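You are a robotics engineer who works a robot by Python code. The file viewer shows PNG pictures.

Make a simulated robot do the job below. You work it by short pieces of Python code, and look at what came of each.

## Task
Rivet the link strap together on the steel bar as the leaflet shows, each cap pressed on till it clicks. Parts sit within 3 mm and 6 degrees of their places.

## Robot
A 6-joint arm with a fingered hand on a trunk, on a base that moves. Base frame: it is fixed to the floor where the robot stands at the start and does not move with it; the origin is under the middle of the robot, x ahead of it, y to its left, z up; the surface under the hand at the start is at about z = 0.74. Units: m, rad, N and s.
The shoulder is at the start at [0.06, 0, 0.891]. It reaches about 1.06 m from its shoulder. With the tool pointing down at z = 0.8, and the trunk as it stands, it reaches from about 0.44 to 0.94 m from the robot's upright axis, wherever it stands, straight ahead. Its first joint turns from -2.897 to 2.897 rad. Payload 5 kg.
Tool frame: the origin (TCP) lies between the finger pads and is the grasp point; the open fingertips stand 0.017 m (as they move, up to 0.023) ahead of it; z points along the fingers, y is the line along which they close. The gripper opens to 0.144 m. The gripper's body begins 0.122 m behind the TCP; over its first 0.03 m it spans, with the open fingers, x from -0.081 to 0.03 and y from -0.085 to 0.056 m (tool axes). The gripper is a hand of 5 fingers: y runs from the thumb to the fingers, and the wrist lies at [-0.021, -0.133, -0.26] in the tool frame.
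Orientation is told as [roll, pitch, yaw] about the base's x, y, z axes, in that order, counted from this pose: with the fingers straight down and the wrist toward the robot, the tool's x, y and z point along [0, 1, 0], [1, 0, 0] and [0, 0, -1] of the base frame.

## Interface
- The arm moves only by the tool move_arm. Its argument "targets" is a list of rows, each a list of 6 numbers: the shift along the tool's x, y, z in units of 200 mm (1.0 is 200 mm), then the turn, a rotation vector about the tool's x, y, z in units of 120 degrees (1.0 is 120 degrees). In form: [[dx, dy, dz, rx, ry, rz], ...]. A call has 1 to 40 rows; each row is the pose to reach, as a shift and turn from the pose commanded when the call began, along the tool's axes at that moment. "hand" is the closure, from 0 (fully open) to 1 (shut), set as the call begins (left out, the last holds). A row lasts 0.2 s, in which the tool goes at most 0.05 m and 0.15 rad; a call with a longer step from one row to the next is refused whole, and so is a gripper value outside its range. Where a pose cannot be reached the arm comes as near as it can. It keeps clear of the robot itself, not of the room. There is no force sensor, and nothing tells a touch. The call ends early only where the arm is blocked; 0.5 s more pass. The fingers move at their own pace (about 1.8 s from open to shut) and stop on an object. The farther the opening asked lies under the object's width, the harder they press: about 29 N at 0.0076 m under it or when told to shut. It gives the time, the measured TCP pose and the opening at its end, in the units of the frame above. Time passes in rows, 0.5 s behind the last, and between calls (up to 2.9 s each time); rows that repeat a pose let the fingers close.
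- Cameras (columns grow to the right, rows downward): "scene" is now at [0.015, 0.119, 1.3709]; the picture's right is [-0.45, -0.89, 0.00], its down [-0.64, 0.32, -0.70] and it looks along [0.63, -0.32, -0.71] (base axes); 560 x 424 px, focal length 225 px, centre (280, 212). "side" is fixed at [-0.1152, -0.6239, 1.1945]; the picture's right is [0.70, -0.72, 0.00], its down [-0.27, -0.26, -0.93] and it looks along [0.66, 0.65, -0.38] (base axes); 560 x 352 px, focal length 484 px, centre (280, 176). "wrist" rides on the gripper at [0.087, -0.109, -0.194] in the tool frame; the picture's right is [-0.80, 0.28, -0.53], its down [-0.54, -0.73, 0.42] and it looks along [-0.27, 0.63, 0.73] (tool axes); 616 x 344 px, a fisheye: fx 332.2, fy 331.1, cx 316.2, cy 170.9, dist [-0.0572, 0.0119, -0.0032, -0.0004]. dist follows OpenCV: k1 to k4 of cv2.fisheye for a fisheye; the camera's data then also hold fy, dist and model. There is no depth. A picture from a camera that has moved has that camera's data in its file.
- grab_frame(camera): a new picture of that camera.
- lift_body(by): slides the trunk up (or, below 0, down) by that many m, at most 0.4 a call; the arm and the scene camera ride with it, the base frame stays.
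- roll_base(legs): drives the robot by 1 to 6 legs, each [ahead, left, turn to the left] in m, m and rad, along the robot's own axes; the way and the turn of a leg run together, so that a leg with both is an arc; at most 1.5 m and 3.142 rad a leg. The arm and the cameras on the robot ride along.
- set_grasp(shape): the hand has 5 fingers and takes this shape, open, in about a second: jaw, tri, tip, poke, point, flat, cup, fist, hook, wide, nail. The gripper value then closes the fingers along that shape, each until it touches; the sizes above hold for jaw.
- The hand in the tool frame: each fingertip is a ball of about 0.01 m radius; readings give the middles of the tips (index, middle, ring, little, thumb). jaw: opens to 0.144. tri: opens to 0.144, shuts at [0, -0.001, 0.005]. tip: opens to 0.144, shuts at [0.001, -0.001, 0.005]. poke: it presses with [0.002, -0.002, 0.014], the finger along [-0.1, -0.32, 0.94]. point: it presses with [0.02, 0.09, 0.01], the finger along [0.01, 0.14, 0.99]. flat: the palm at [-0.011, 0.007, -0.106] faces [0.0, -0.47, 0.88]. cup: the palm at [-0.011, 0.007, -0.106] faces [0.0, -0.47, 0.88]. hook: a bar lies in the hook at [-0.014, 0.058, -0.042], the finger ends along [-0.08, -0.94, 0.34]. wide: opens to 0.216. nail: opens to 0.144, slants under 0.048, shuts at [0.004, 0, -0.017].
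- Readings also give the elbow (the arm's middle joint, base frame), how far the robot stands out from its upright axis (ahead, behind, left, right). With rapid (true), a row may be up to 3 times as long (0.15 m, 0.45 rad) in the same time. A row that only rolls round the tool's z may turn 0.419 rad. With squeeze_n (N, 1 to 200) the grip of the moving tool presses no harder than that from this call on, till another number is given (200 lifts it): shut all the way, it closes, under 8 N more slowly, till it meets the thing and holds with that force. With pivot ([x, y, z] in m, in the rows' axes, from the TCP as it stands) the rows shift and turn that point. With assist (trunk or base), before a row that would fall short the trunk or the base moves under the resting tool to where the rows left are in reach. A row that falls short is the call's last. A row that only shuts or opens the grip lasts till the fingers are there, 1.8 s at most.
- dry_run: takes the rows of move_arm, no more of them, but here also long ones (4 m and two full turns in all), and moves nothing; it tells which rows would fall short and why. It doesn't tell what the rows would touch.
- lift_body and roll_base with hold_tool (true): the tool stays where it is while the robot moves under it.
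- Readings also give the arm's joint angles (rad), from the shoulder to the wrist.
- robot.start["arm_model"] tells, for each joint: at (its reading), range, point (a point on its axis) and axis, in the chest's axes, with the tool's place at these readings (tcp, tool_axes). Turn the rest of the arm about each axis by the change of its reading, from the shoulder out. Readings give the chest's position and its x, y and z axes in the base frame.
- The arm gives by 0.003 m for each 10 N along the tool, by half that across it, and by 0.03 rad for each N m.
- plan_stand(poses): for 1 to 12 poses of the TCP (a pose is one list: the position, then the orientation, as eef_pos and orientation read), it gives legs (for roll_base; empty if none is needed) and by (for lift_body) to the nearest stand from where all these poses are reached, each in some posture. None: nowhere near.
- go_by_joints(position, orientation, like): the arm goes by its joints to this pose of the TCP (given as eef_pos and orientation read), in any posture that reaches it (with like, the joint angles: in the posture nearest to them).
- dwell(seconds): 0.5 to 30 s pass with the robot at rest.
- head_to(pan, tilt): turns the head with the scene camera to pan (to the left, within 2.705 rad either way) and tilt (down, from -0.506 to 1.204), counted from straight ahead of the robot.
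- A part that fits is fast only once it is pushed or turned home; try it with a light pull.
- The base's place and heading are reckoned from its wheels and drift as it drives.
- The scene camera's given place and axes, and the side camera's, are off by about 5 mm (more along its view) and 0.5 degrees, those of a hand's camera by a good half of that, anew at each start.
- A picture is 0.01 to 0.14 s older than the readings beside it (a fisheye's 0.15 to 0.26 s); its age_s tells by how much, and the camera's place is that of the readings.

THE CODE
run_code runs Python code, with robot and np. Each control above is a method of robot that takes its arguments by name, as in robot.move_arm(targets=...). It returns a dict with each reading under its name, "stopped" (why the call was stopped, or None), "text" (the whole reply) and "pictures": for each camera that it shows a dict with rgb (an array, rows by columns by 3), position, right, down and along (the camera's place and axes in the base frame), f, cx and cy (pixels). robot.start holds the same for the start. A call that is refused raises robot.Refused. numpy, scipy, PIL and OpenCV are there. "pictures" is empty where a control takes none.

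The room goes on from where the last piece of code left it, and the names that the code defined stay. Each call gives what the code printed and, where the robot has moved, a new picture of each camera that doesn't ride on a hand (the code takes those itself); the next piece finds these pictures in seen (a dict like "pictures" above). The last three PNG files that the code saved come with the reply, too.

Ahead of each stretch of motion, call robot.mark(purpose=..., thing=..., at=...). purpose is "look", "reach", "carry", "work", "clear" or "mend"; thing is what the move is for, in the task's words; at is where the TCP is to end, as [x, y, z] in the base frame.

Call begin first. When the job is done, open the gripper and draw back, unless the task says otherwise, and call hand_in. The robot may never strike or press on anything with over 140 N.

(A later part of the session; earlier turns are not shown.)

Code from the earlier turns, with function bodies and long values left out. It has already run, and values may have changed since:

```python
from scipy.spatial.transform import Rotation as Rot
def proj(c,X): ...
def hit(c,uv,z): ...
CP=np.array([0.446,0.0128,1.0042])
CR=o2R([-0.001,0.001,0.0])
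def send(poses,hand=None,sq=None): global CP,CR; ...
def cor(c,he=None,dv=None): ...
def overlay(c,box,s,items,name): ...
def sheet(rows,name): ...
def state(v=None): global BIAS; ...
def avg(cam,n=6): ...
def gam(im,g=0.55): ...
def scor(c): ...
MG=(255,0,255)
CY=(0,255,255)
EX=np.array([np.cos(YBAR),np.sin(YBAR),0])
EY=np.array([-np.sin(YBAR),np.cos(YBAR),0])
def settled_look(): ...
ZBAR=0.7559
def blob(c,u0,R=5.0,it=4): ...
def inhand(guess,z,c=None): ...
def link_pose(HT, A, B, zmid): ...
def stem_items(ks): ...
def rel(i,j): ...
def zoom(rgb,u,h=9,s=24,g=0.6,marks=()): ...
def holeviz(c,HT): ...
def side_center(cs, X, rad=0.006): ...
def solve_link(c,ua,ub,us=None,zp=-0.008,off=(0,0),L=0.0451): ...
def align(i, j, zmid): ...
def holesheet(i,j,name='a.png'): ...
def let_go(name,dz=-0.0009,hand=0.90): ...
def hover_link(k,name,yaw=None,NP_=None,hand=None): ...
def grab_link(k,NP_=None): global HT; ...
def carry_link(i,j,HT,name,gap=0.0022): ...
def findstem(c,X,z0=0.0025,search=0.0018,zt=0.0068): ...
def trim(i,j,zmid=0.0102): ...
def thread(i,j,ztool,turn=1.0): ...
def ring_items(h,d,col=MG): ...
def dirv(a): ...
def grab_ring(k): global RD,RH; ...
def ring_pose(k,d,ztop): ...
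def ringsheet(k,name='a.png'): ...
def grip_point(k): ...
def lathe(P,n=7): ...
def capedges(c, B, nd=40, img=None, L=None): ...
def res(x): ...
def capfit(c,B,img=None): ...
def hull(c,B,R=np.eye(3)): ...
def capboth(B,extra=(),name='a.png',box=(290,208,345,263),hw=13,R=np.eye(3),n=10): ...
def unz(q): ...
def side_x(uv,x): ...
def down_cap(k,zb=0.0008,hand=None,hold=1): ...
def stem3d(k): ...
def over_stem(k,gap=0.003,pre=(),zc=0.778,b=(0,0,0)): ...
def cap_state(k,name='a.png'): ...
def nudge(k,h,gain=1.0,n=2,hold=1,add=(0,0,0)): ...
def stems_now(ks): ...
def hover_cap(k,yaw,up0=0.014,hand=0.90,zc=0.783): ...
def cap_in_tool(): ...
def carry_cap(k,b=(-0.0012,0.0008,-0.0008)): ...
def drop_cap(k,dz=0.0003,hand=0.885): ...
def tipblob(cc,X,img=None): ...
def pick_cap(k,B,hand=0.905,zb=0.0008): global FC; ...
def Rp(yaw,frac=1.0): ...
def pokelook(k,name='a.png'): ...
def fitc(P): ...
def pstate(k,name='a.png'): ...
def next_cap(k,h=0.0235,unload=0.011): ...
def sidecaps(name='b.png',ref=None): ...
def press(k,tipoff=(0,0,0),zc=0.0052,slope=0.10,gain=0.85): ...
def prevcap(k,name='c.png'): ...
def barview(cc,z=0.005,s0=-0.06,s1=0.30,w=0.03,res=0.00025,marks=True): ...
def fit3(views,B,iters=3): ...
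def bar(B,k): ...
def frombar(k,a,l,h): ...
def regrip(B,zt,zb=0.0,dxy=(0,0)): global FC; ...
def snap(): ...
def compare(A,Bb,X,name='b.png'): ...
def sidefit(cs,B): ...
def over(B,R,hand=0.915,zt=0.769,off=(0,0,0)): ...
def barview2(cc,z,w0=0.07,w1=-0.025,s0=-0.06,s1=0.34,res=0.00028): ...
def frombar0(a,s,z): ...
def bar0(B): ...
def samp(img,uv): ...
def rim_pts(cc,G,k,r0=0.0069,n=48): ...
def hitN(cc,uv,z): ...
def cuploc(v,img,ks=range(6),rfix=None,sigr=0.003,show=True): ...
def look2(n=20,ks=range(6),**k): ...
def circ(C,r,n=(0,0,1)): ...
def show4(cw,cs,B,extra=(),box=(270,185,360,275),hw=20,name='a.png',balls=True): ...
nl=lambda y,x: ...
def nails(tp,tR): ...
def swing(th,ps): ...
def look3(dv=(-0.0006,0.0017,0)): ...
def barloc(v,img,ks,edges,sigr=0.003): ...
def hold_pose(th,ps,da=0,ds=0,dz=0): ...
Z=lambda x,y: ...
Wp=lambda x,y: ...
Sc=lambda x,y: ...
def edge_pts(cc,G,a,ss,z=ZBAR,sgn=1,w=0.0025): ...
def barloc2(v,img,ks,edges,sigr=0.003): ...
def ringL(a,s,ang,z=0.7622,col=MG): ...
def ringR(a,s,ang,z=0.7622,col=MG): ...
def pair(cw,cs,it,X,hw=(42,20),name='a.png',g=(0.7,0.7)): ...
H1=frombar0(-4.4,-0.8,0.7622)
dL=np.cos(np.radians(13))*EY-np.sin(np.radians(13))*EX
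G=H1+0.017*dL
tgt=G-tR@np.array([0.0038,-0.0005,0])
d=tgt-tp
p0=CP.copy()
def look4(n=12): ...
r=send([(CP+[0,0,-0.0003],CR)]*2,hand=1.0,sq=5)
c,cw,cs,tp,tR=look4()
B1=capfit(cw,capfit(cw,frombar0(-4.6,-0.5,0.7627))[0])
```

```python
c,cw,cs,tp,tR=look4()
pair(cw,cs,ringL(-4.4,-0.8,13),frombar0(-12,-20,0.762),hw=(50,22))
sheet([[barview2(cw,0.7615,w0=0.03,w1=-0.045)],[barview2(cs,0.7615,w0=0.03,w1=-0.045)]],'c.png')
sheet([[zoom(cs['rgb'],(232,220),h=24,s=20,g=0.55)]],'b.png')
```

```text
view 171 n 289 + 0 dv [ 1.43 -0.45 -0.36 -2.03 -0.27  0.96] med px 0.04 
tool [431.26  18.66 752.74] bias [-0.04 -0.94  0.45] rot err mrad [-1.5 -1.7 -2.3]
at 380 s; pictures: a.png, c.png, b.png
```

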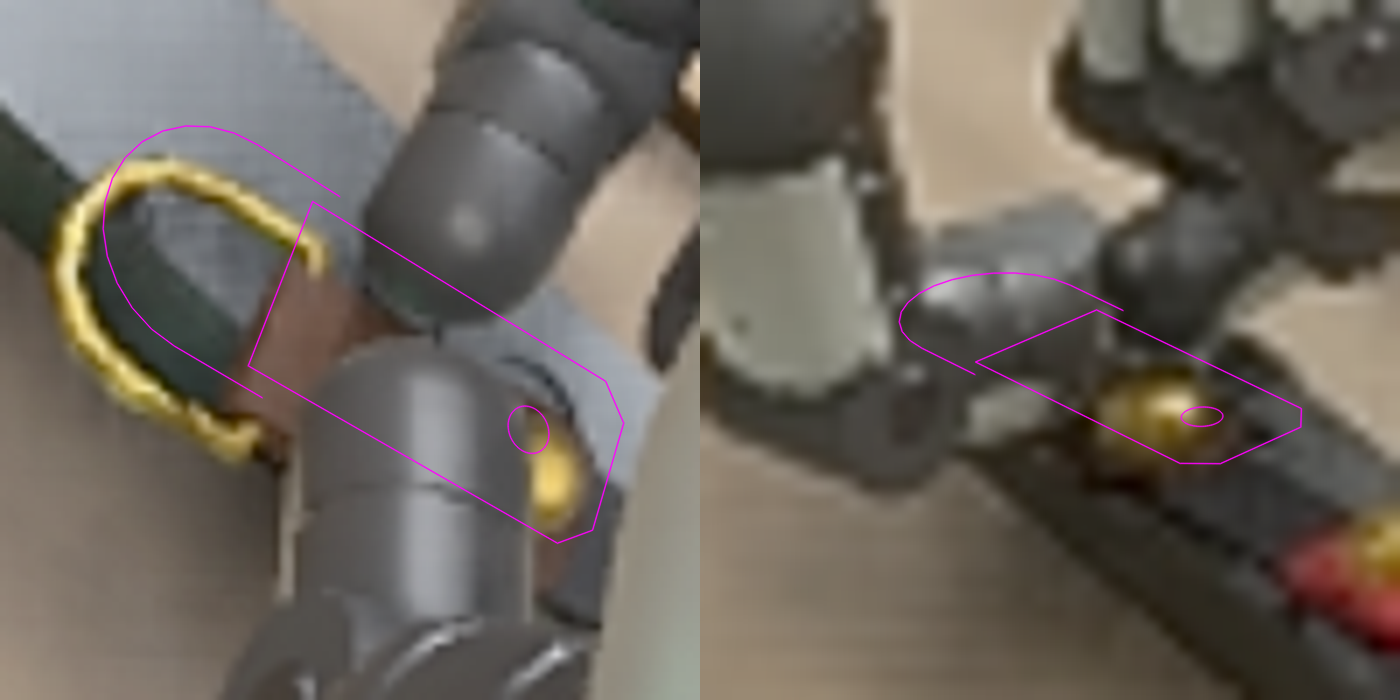

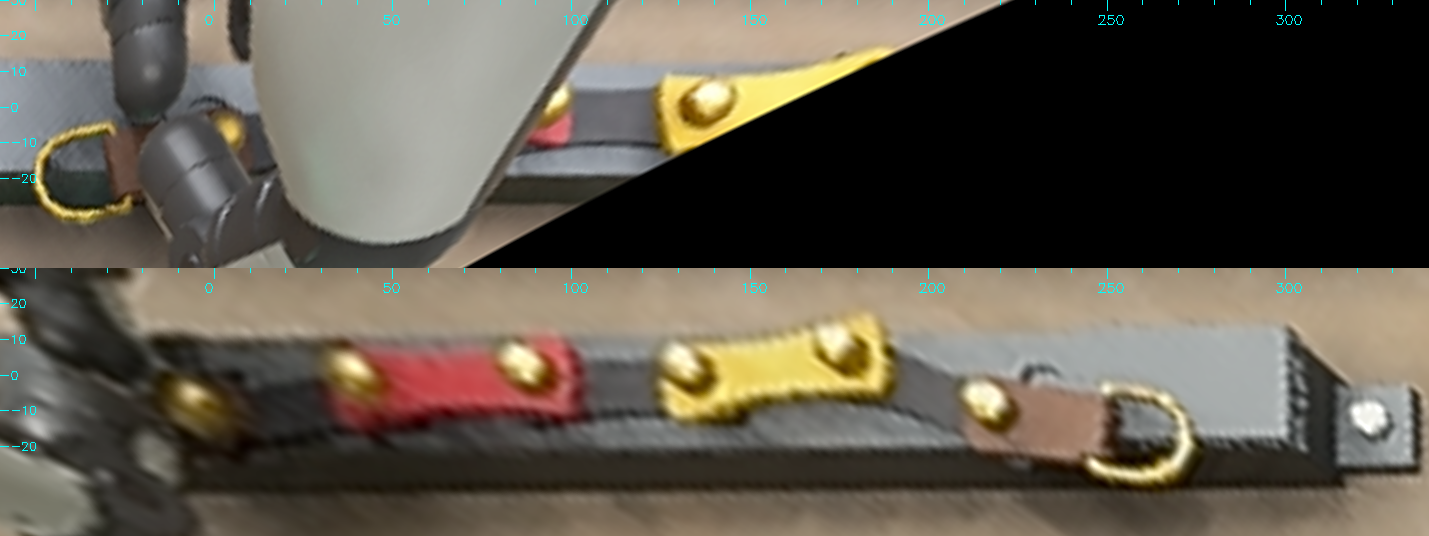

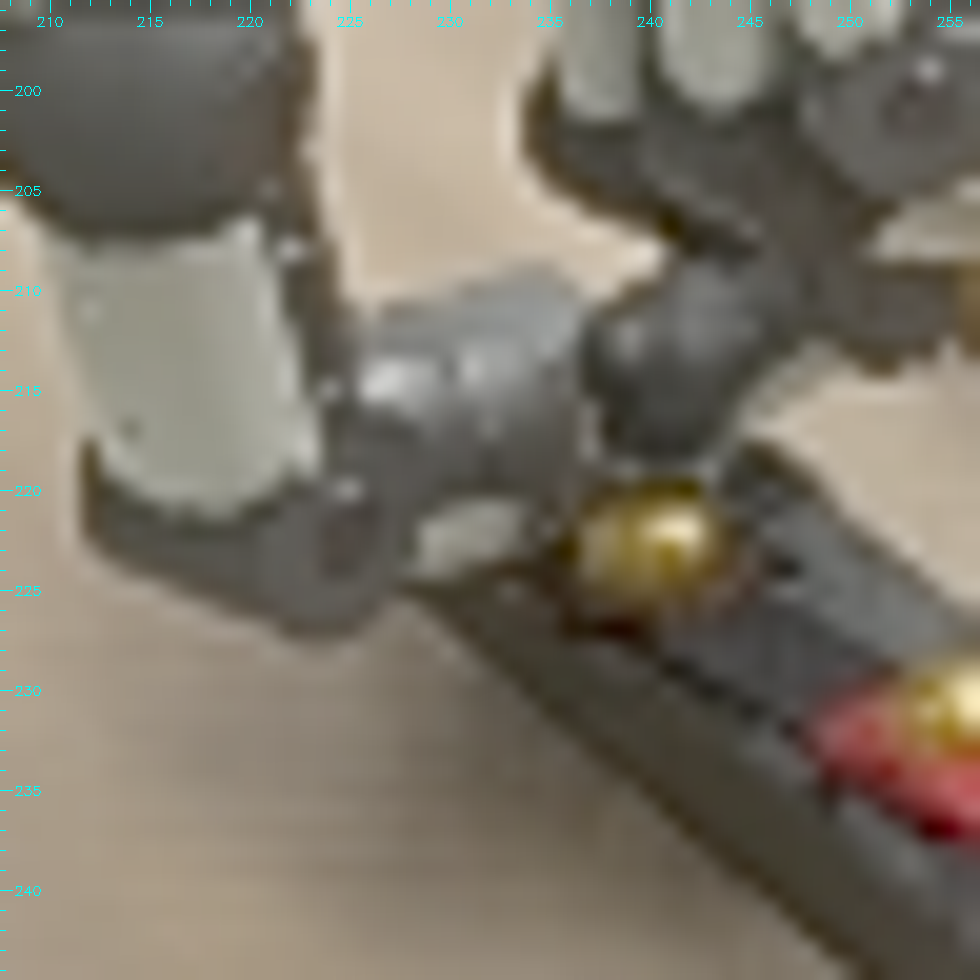

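```python
print(bar0(hit(cs,(239.8,223.3),0.7649)),bar0(hit(cs,(239.8,223.3),0.7635)))
pair(cw,cs,ringL(-9.8,0.3,12.5,z=0.7615)+[(circ(frombar0(-9.8,0.3,0.7645),0.0058),CY),(circ(frombar0(0,0,ZBAR),0.007),(0,255,0))],frombar0(-12,-16,0.762),hw=(44,18),g=(0.6,0.55))
```

```text
[-13.25   2.57 764.9 ] [-12.01   0.21 763.5 ]
at 380 s; pictures: a.png
```

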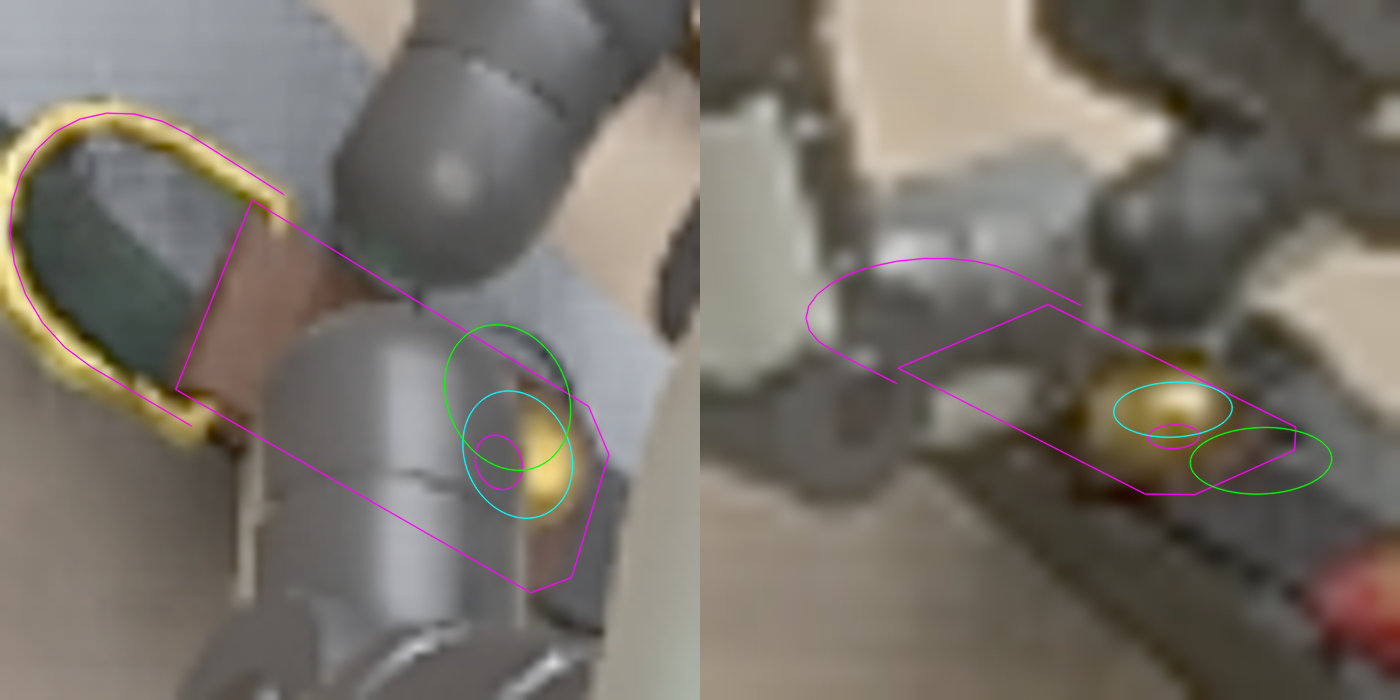

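```python
def slide(H,Ht,ang,dz=0,n=7,hold=1):
    b=tp-CP; T0=tp.copy(); R00=CR.copy(); out=[]
    for u in np.linspace(0,1,n+1)[1:]:
        f=3*u*u-2*u**3; R=Rot.from_rotvec([0,0,np.radians(ang)*f]).as_matrix()
        out.append((H+(Ht-H)*f*[1,1,0]+R@(T0-H)-b+[0,0,dz*f],R@R00))
    return out+[out[-1]]*hold
H1=frombar0(-10.6,0.8,0.762); P=slide(H1,frombar0(0,-0.4,0.762),-12.5)
robot.mark(purpose='mend',thing='left ring end',at=[float(x) for x in P[-1][0]])
r=send(P); print(r['fingertips'][0],r['fingertips'][4])
c,cw,cs,tp,tR=look4()
pair(cw,cs,ringL(0,0,0,z=0.761)+[(circ(frombar0(0,0,0.7635),0.0058),CY)],frombar0(-2,-16,0.762),hw=(44,18),g=(0.6,0.55))
def sixcaps(cs,name='b.png'): sheet([[zoom(cs['rgb'],proj(cs,frombar(k,0,0,9)),h=9,s=24,g=0.7,marks=[(proj(cs,hull(cs,frombar(k,0,0,5.0))),MG)]) for k in ks] for ks in ((0,1,2),(3,4,5))],name)
sixcaps(cs)
sheet([[barview2(cw,0.7615,w0=0.03,w1=-0.045)],[barview2(cs,0.7615,w0=0.03,w1=-0.045)]],'c.png')
```

```text
t 382.1 cmd [0.4446 0.0166 0.7523] meas-cmd mm [-0.6  0.1  0.8] ori [0.001, 0.002, -0.216] cmd [ 0.     0.    -0.219] w 0.0002  
[0.005, 0.006, -0.0167] [0.0029, -0.0103, -0.0206]
view 172 n 325 + 0 dv [ 0.92 -1.43 -0.45  0.5   0.36  1.15] med px 0.05 
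tool [444.3   16.53 752.4 ] bias [-0.28 -0.07  0.11] rot err mrad [1.  2.5 4.5]
at 382 s; pictures: scene, side, a.png, b.png, c.png
```

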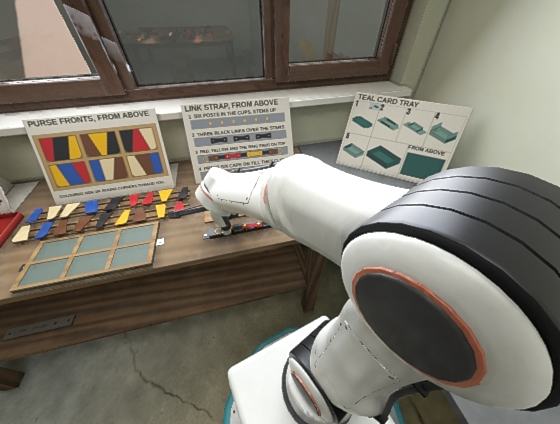

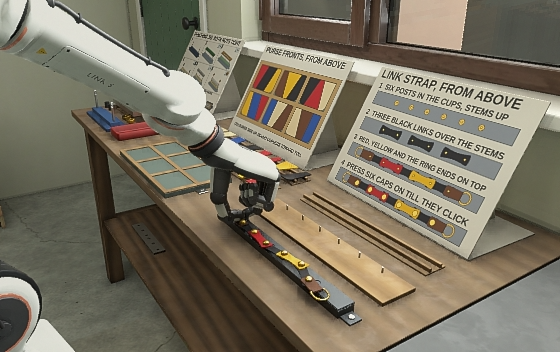

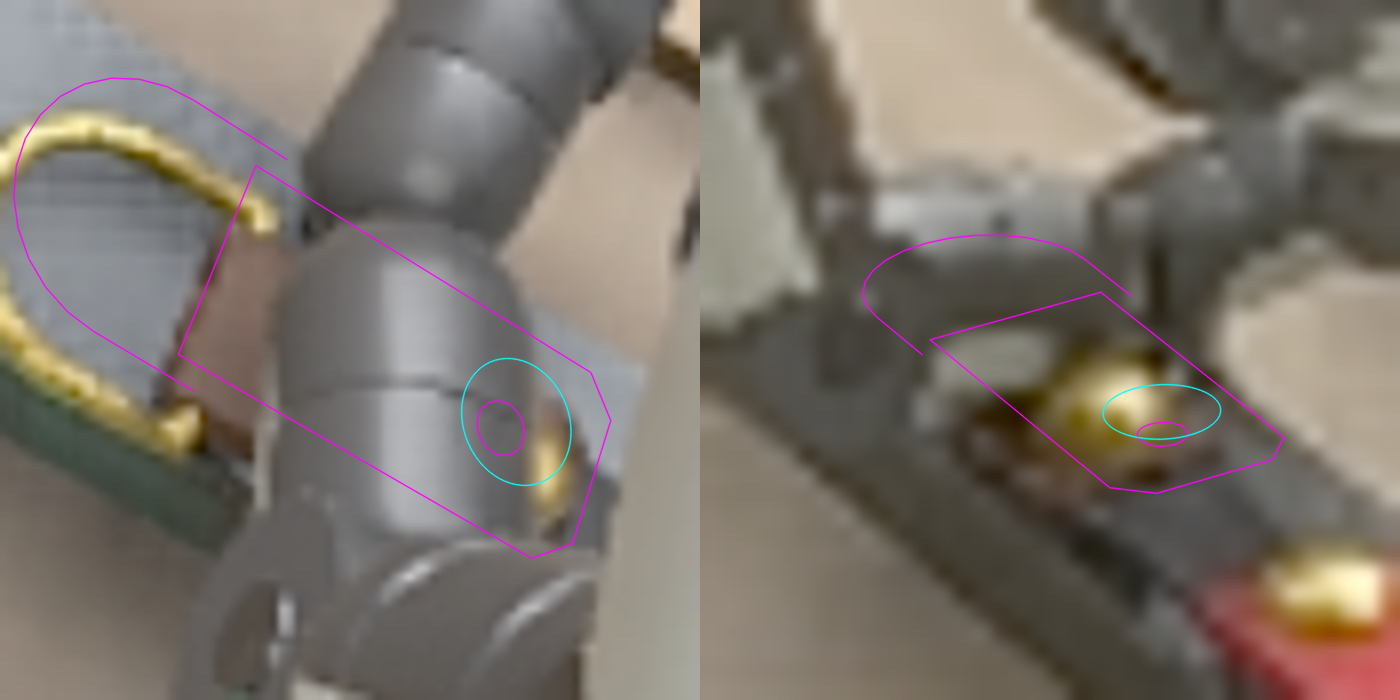

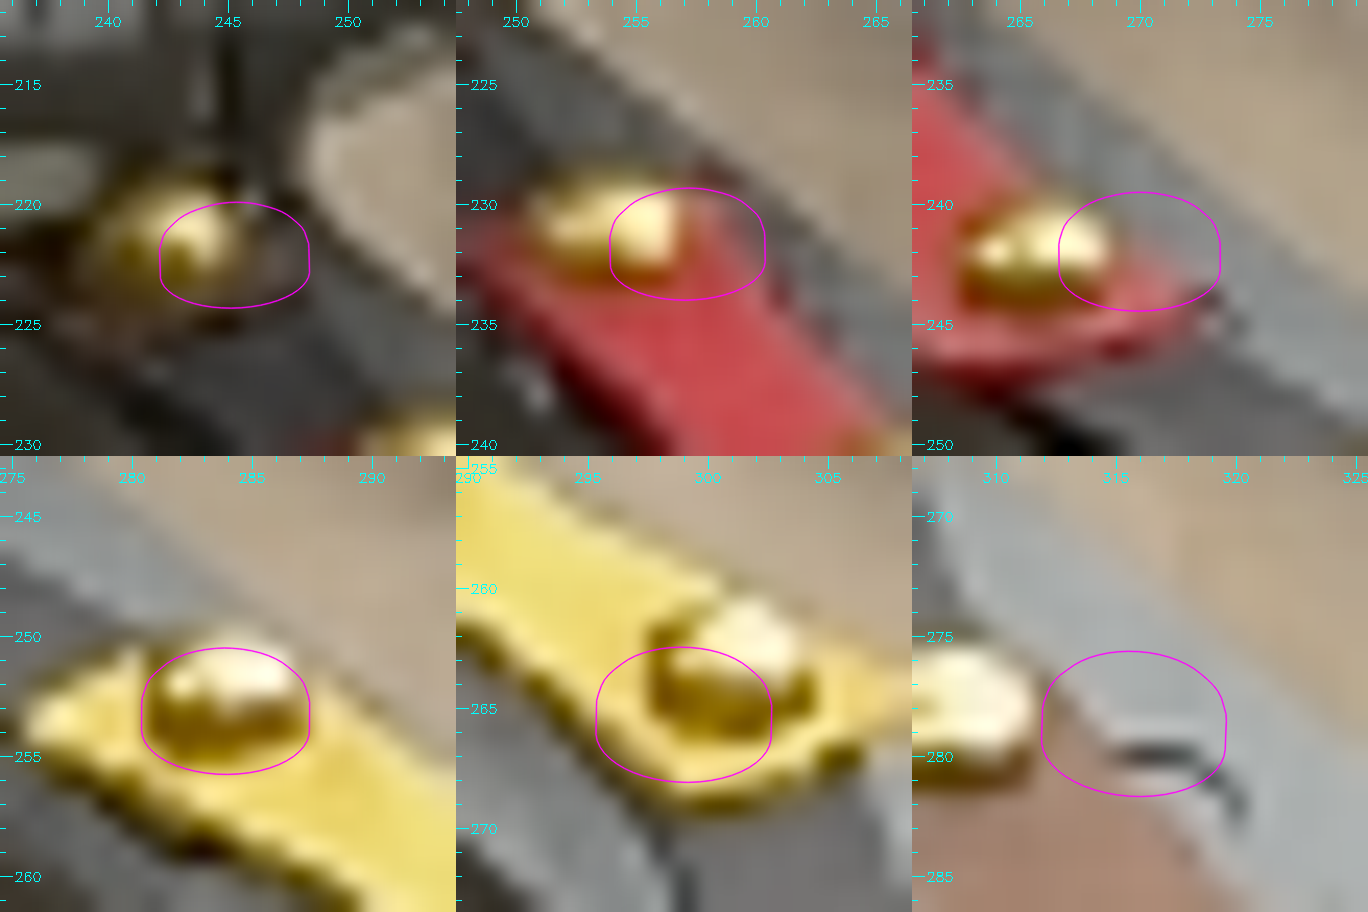

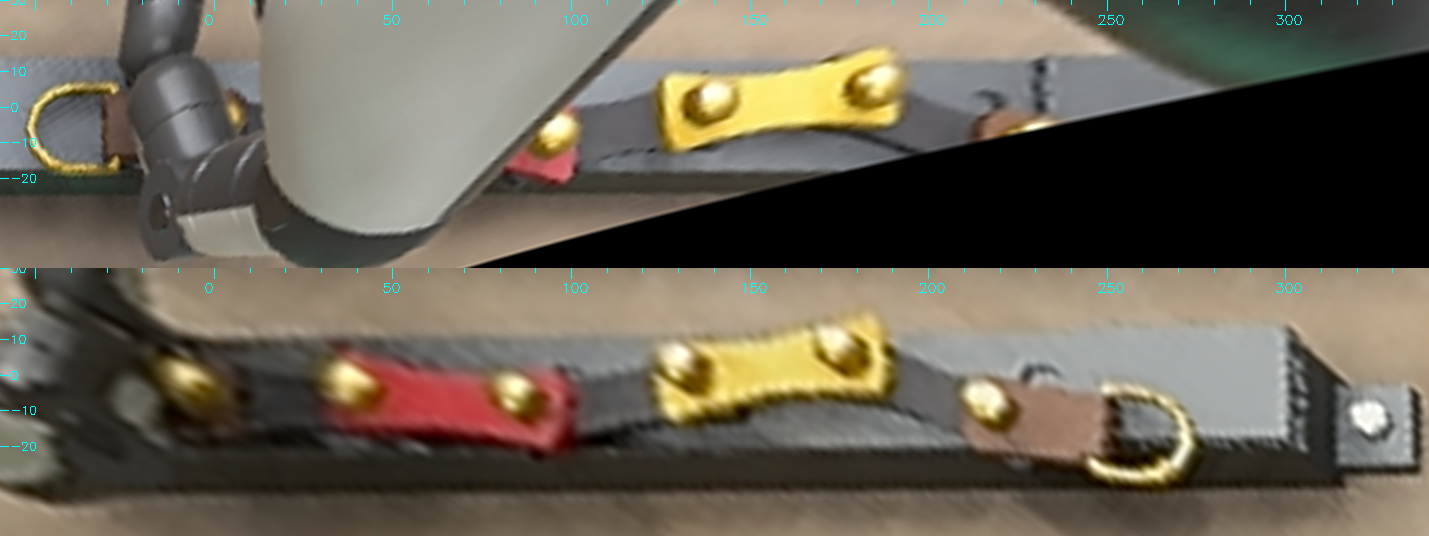

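```python
p0=CP.copy(); d=0.0048*EX+0.0006*EY
r=send([(p0+d*a+[0,0,z],CR) for a,z in [(0.2,0),(0.6,0),(0.95,0),(1.05,0.0004),(1.1,0.0016),(1.15,0.0026)]]); print(r['fingertips'][0],r['fingertips'][4])
c,cw,cs,tp,tR=look4()
pair(cw,cs,ringL(0,0,0,z=0.761)+[(circ(frombar0(0,0,0.7635),0.0058),CY)],frombar0(-2,-16,0.762),hw=(44,18),g=(0.6,0.55))
sixcaps(cs)
sheet([[barview2(cw,0.7615,w0=0.03,w1=-0.045)],[barview2(cs,0.7615,w0=0.03,w1=-0.045)]],'c.png')
```

```text
t 383.9 cmd [0.4501 0.016  0.7549] meas-cmd mm [-0.2  0.9  0.5] ori [0.001, 0.002, -0.216] cmd [ 0.     0.    -0.219] w 0.0002  
[0.0058, 0.0061, -0.016] [0.0033, -0.01, -0.0191]
view 173 n 317 + 0 dv [ 0.71 -0.98 -0.29 -0.47  1.31 -0.67] med px 0.05 
tool [450.05  16.36 754.  ] bias [-0.07  0.34 -0.89] rot err mrad [0.9 2.2 4.6]
at 384 s; pictures: scene, side, a.png, b.png, c.png
```

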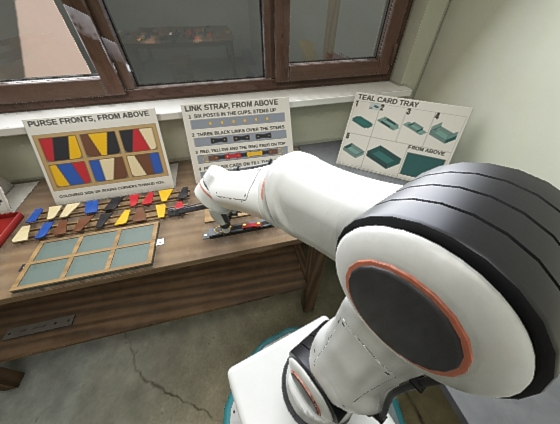

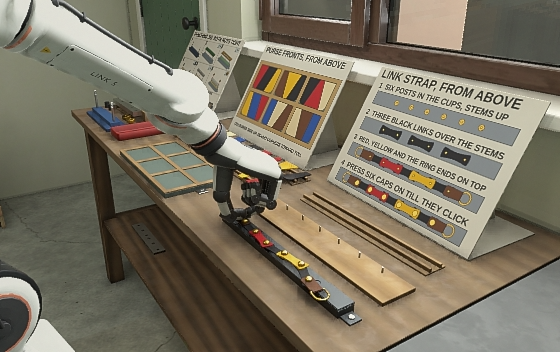

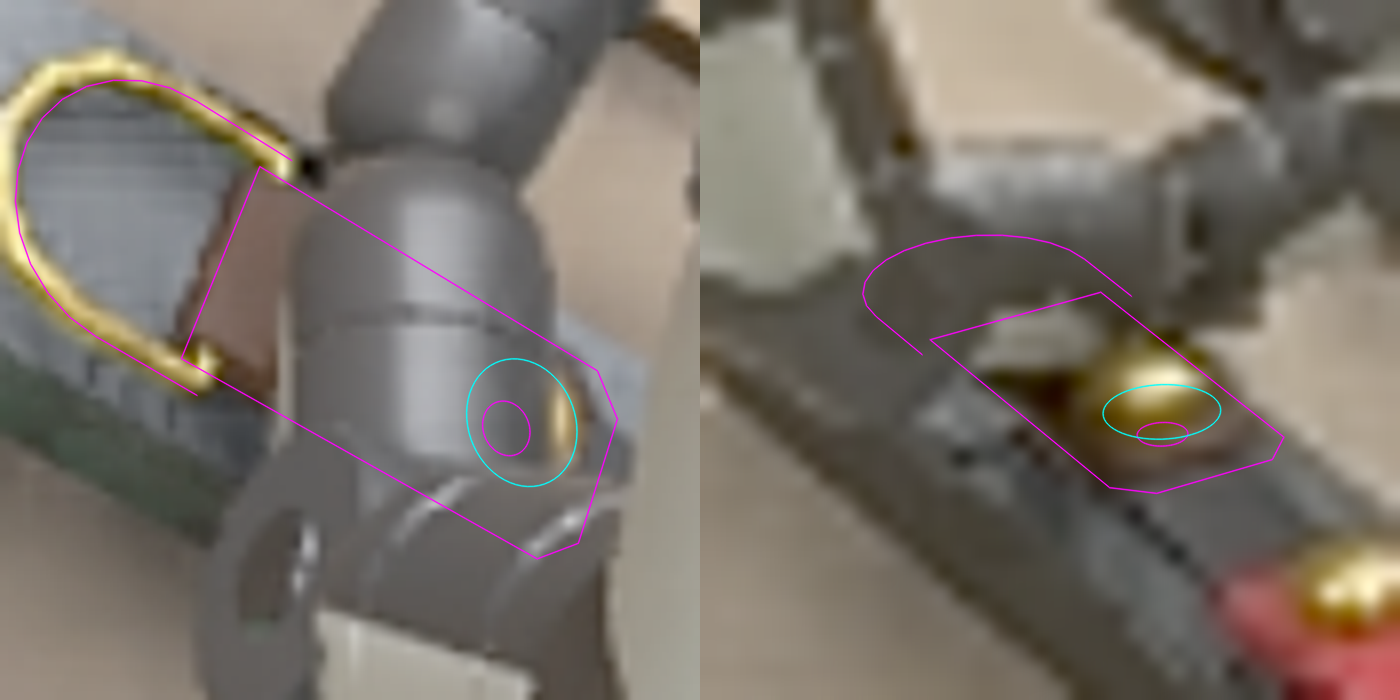

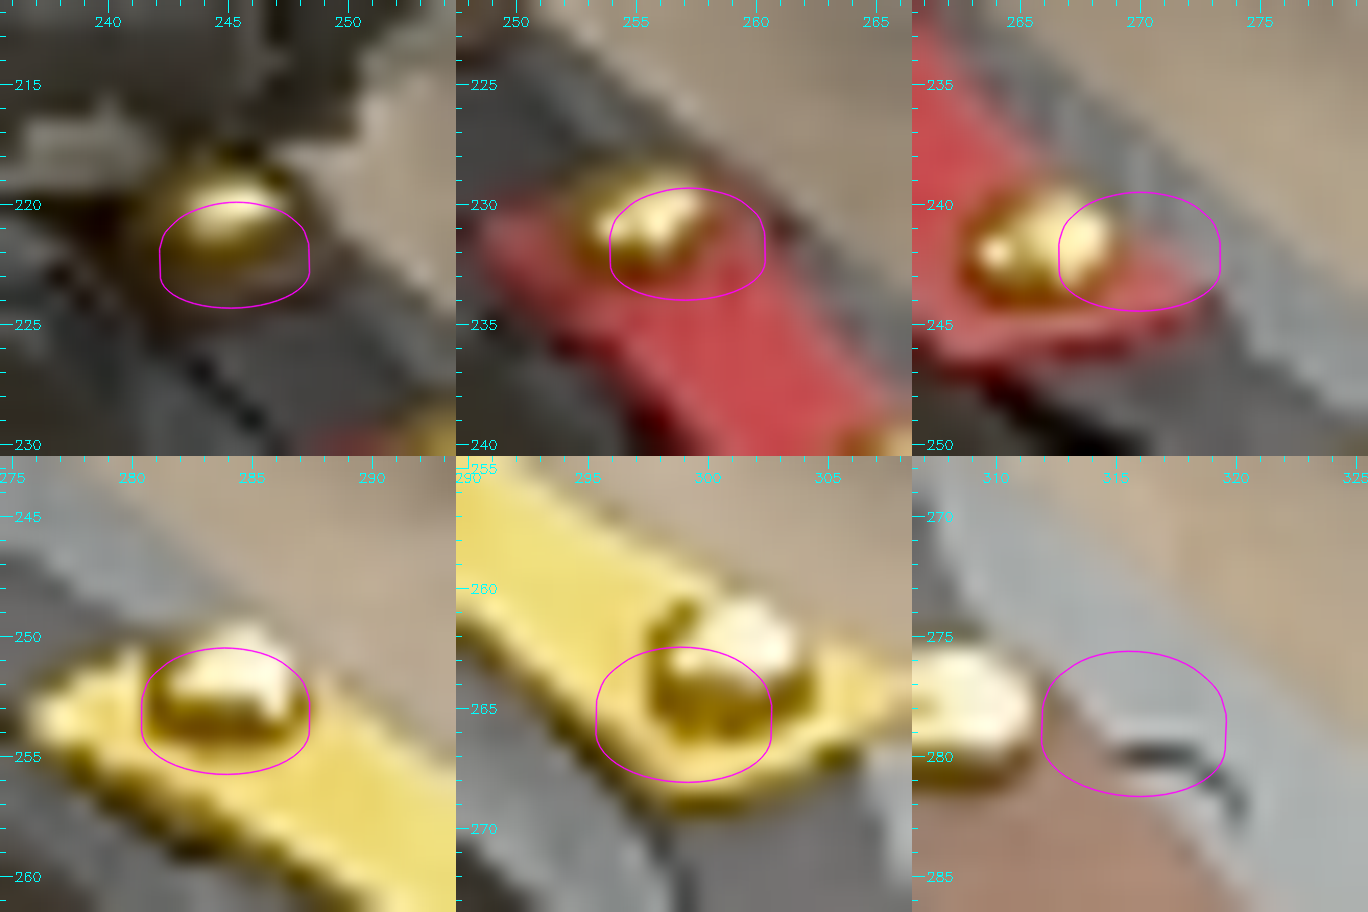

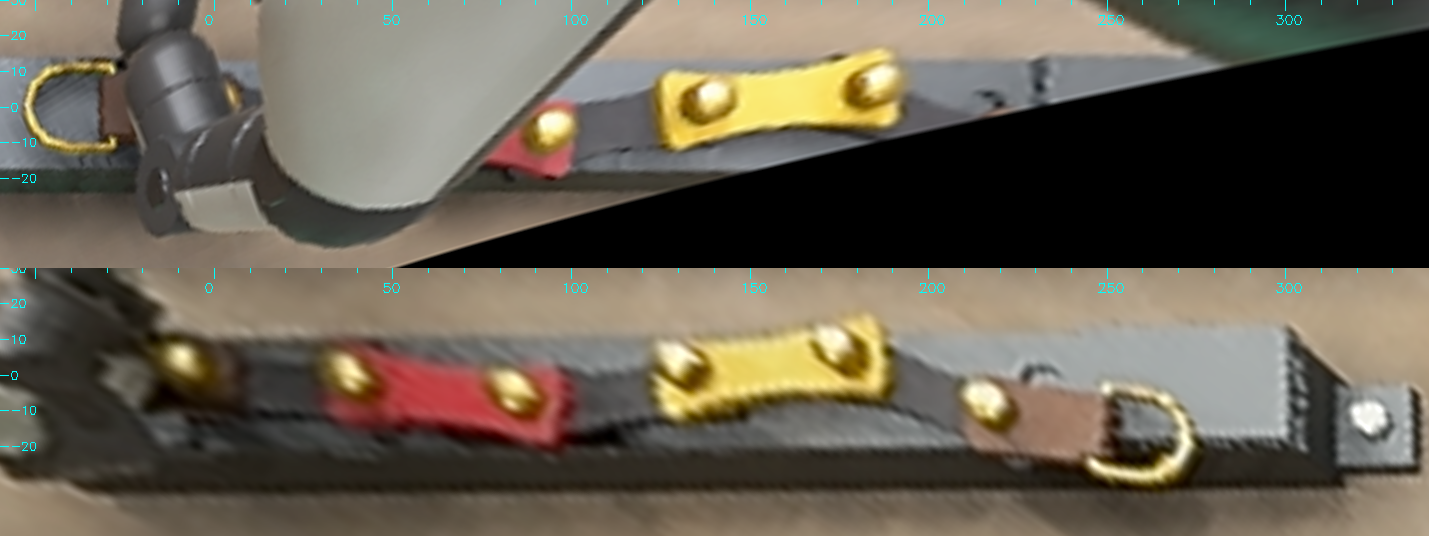

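```python
robot.mark(purpose='clear',thing='left ring end',at=[float(x) for x in CP+[0,0,0.012]])
r=send([(CP+[0,0,0.0003],CR)]*2,hand=0.875); print(r['fingertips'][0],r['fingertips'][4])
c,cw,cs,tp,tR=look4()
pair(cw,cs,ringL(0,0,0,z=0.761)+[(circ(frombar0(0,0,0.7635),0.0058),CY)],frombar0(-2,-16,0.762),hw=(44,18),g=(0.6,0.55))
sixcaps(cs)
sheet([[barview2(cw,0.7615,w0=0.03,w1=-0.045)],[barview2(cs,0.7615,w0=0.03,w1=-0.045)]],'c.png')
```

```text
t 385.6 cmd [0.4501 0.016  0.7552] meas-cmd mm [-0.1 -1.5  0.1] ori [-0.001, 0.002, -0.216] cmd [ 0.     0.    -0.219] w 0.0193  
[0.0046, 0.0212, -0.015] [0.003, -0.0198, -0.0178]
view 174 n 317 + 0 dv [-0.25 -0.54 -0.29 -0.49  0.44 -0.2 ] med px 0.05 
tool [449.93  15.94 754.71] bias [-0.19 -0.08 -0.48] rot err mrad [0.6 2.5 4.6]
at 386 s; pictures: scene, side, a.png, b.png, c.png
```

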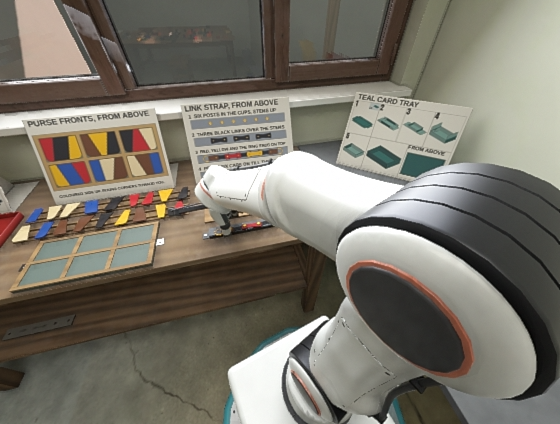

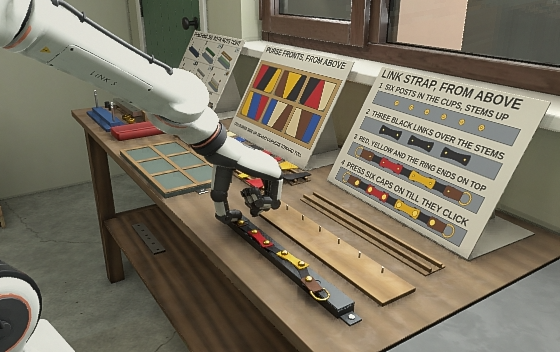

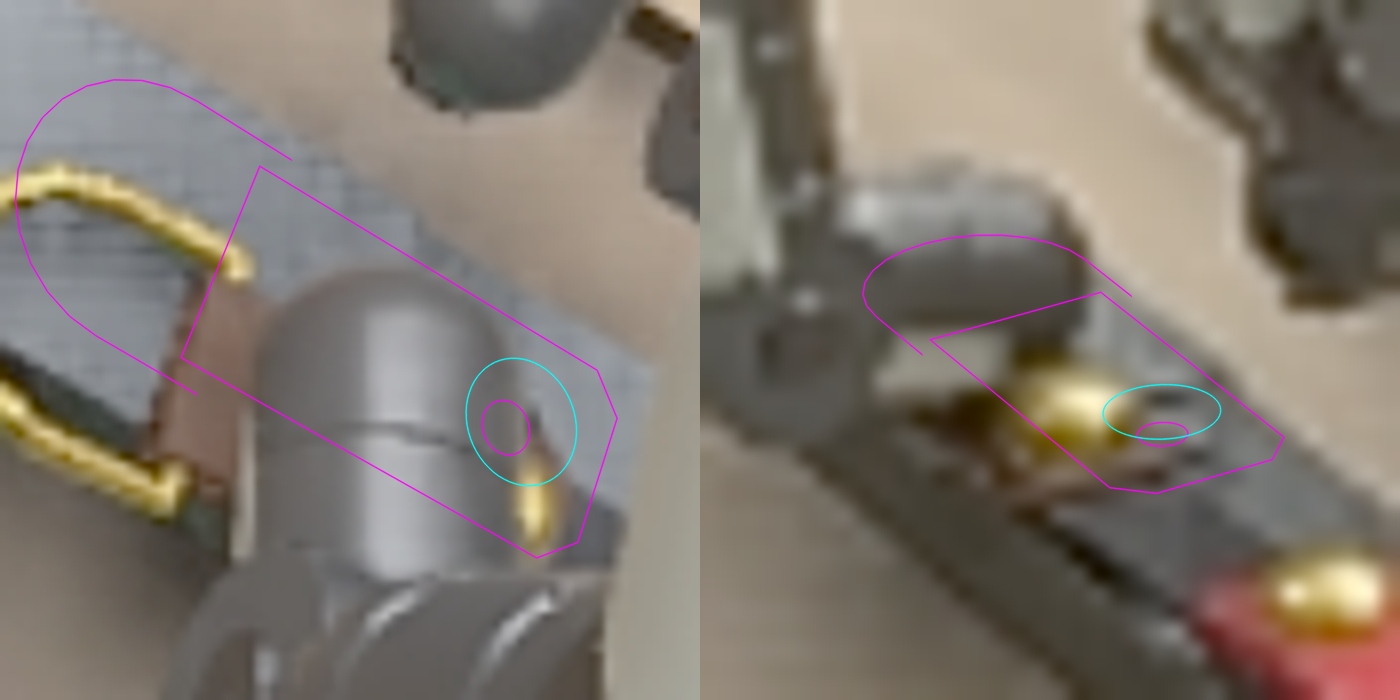

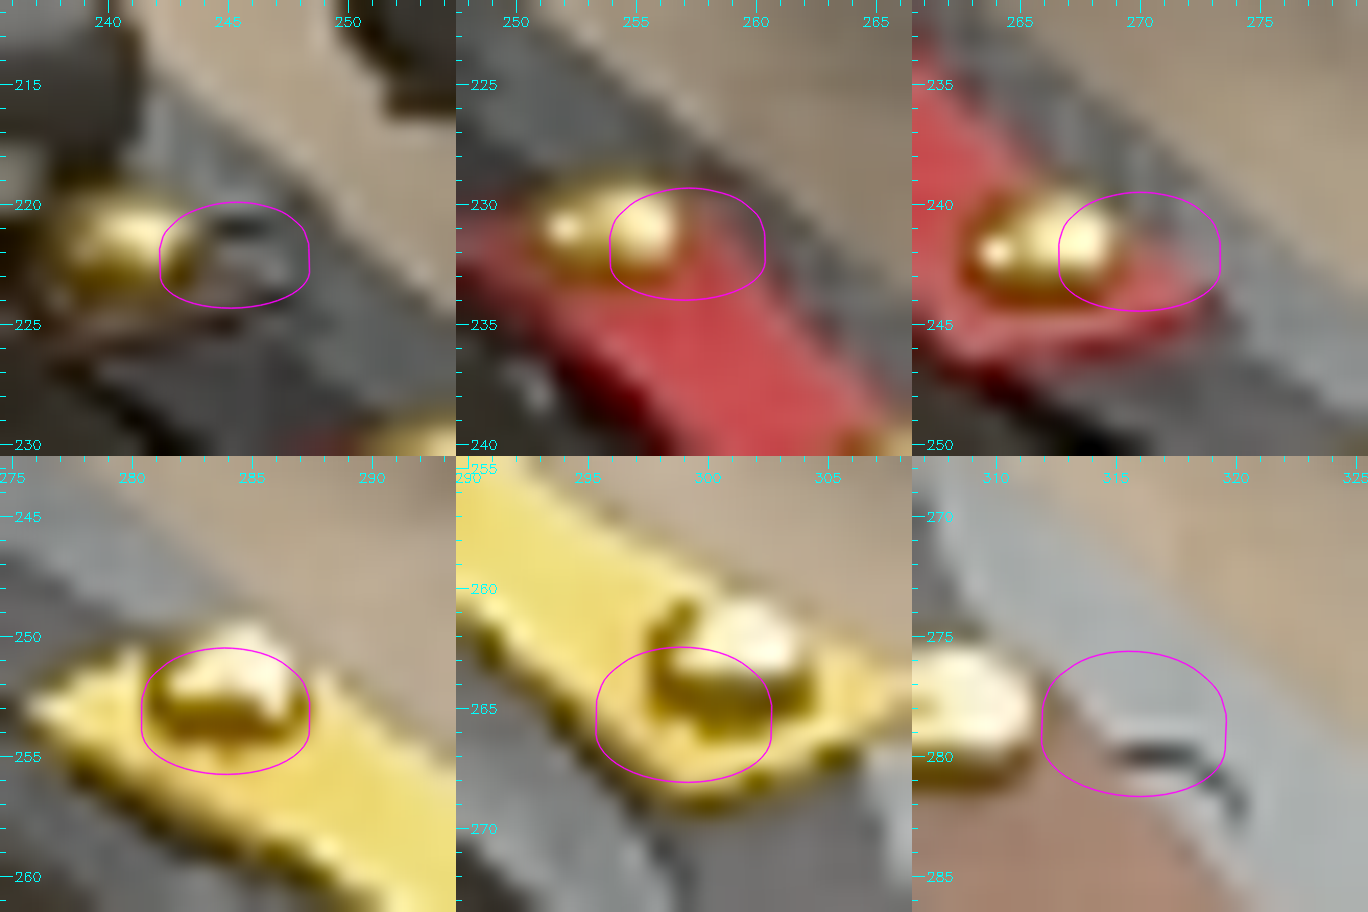

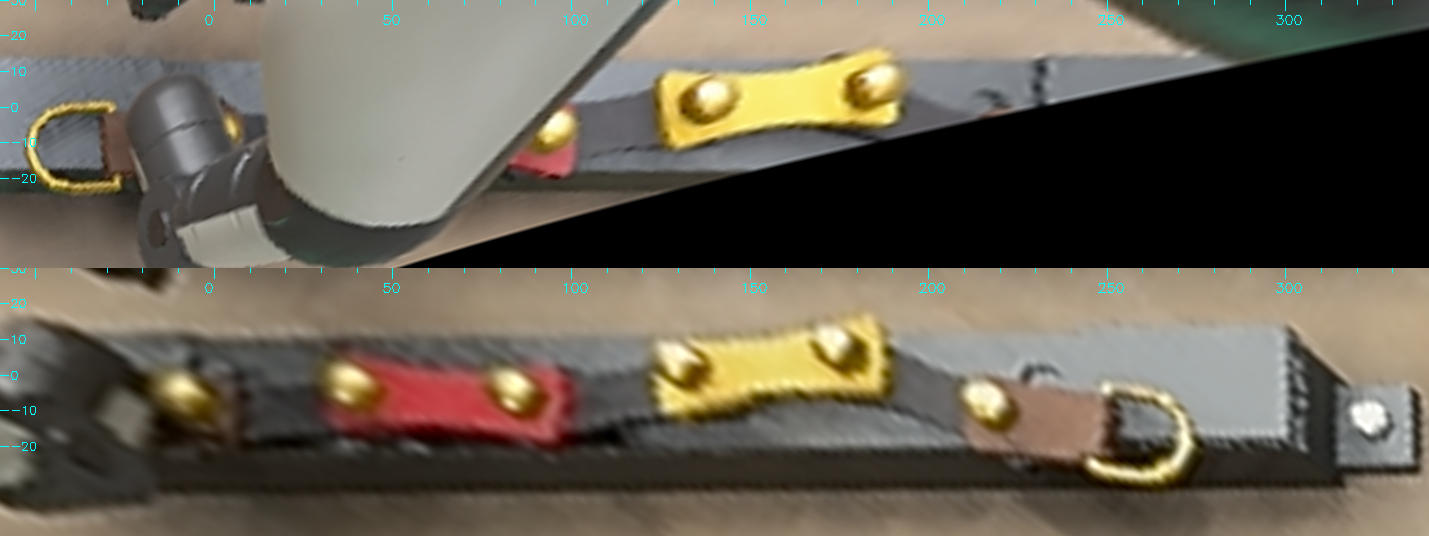

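```python
p0=CP.copy(); d=0.0102*EX
robot.mark(purpose='mend',thing='left ring end',at=[float(x) for x in p0+d])
r=send([(p0+d*a+[0,0,z],CR) for a,z in [(0.12,-0.0003),(0.42,-0.0003),(0.75,-0.0003),(0.95,-0.0003),(1,-0.0003),(1,0.001),(1,0.004),(1,0.008),(1,0.011)]]); print(r['fingertips'][0],r['fingertips'][4])
c,cw,cs,tp,tR=look4()
pair(cw,cs,ringL(0,0,0,z=0.761)+[(circ(frombar0(0,0,0.7635),0.0058),CY)],frombar0(-2,-16,0.762),hw=(44,18),g=(0.6,0.55))
sixcaps(cs)
sheet([[barview2(cw,0.7615,w0=0.03,w1=-0.045)],[barview2(cs,0.7615,w0=0.03,w1=-0.045)]],'c.png')
```

```text
t 387.7 cmd [0.4601 0.0137 0.7662] meas-cmd mm [0.1 0.2 0.1] ori [0.001, 0.001, -0.216] cmd [ 0.     0.    -0.219] w 0.0194  
[0.0041, 0.02, -0.0155] [0.003, -0.0198, -0.0178]
view 175 n 339 + 0 dv [-0.09 -0.64 -1.71 -0.8   0.64 -0.34] med px 0.05 
tool [459.94  13.41 764.17] bias [-0.11 -0.31 -2.02] rot err mrad [0.2 2.  5.1]
at 388 s; pictures: scene, side, a.png, b.png, c.png
```

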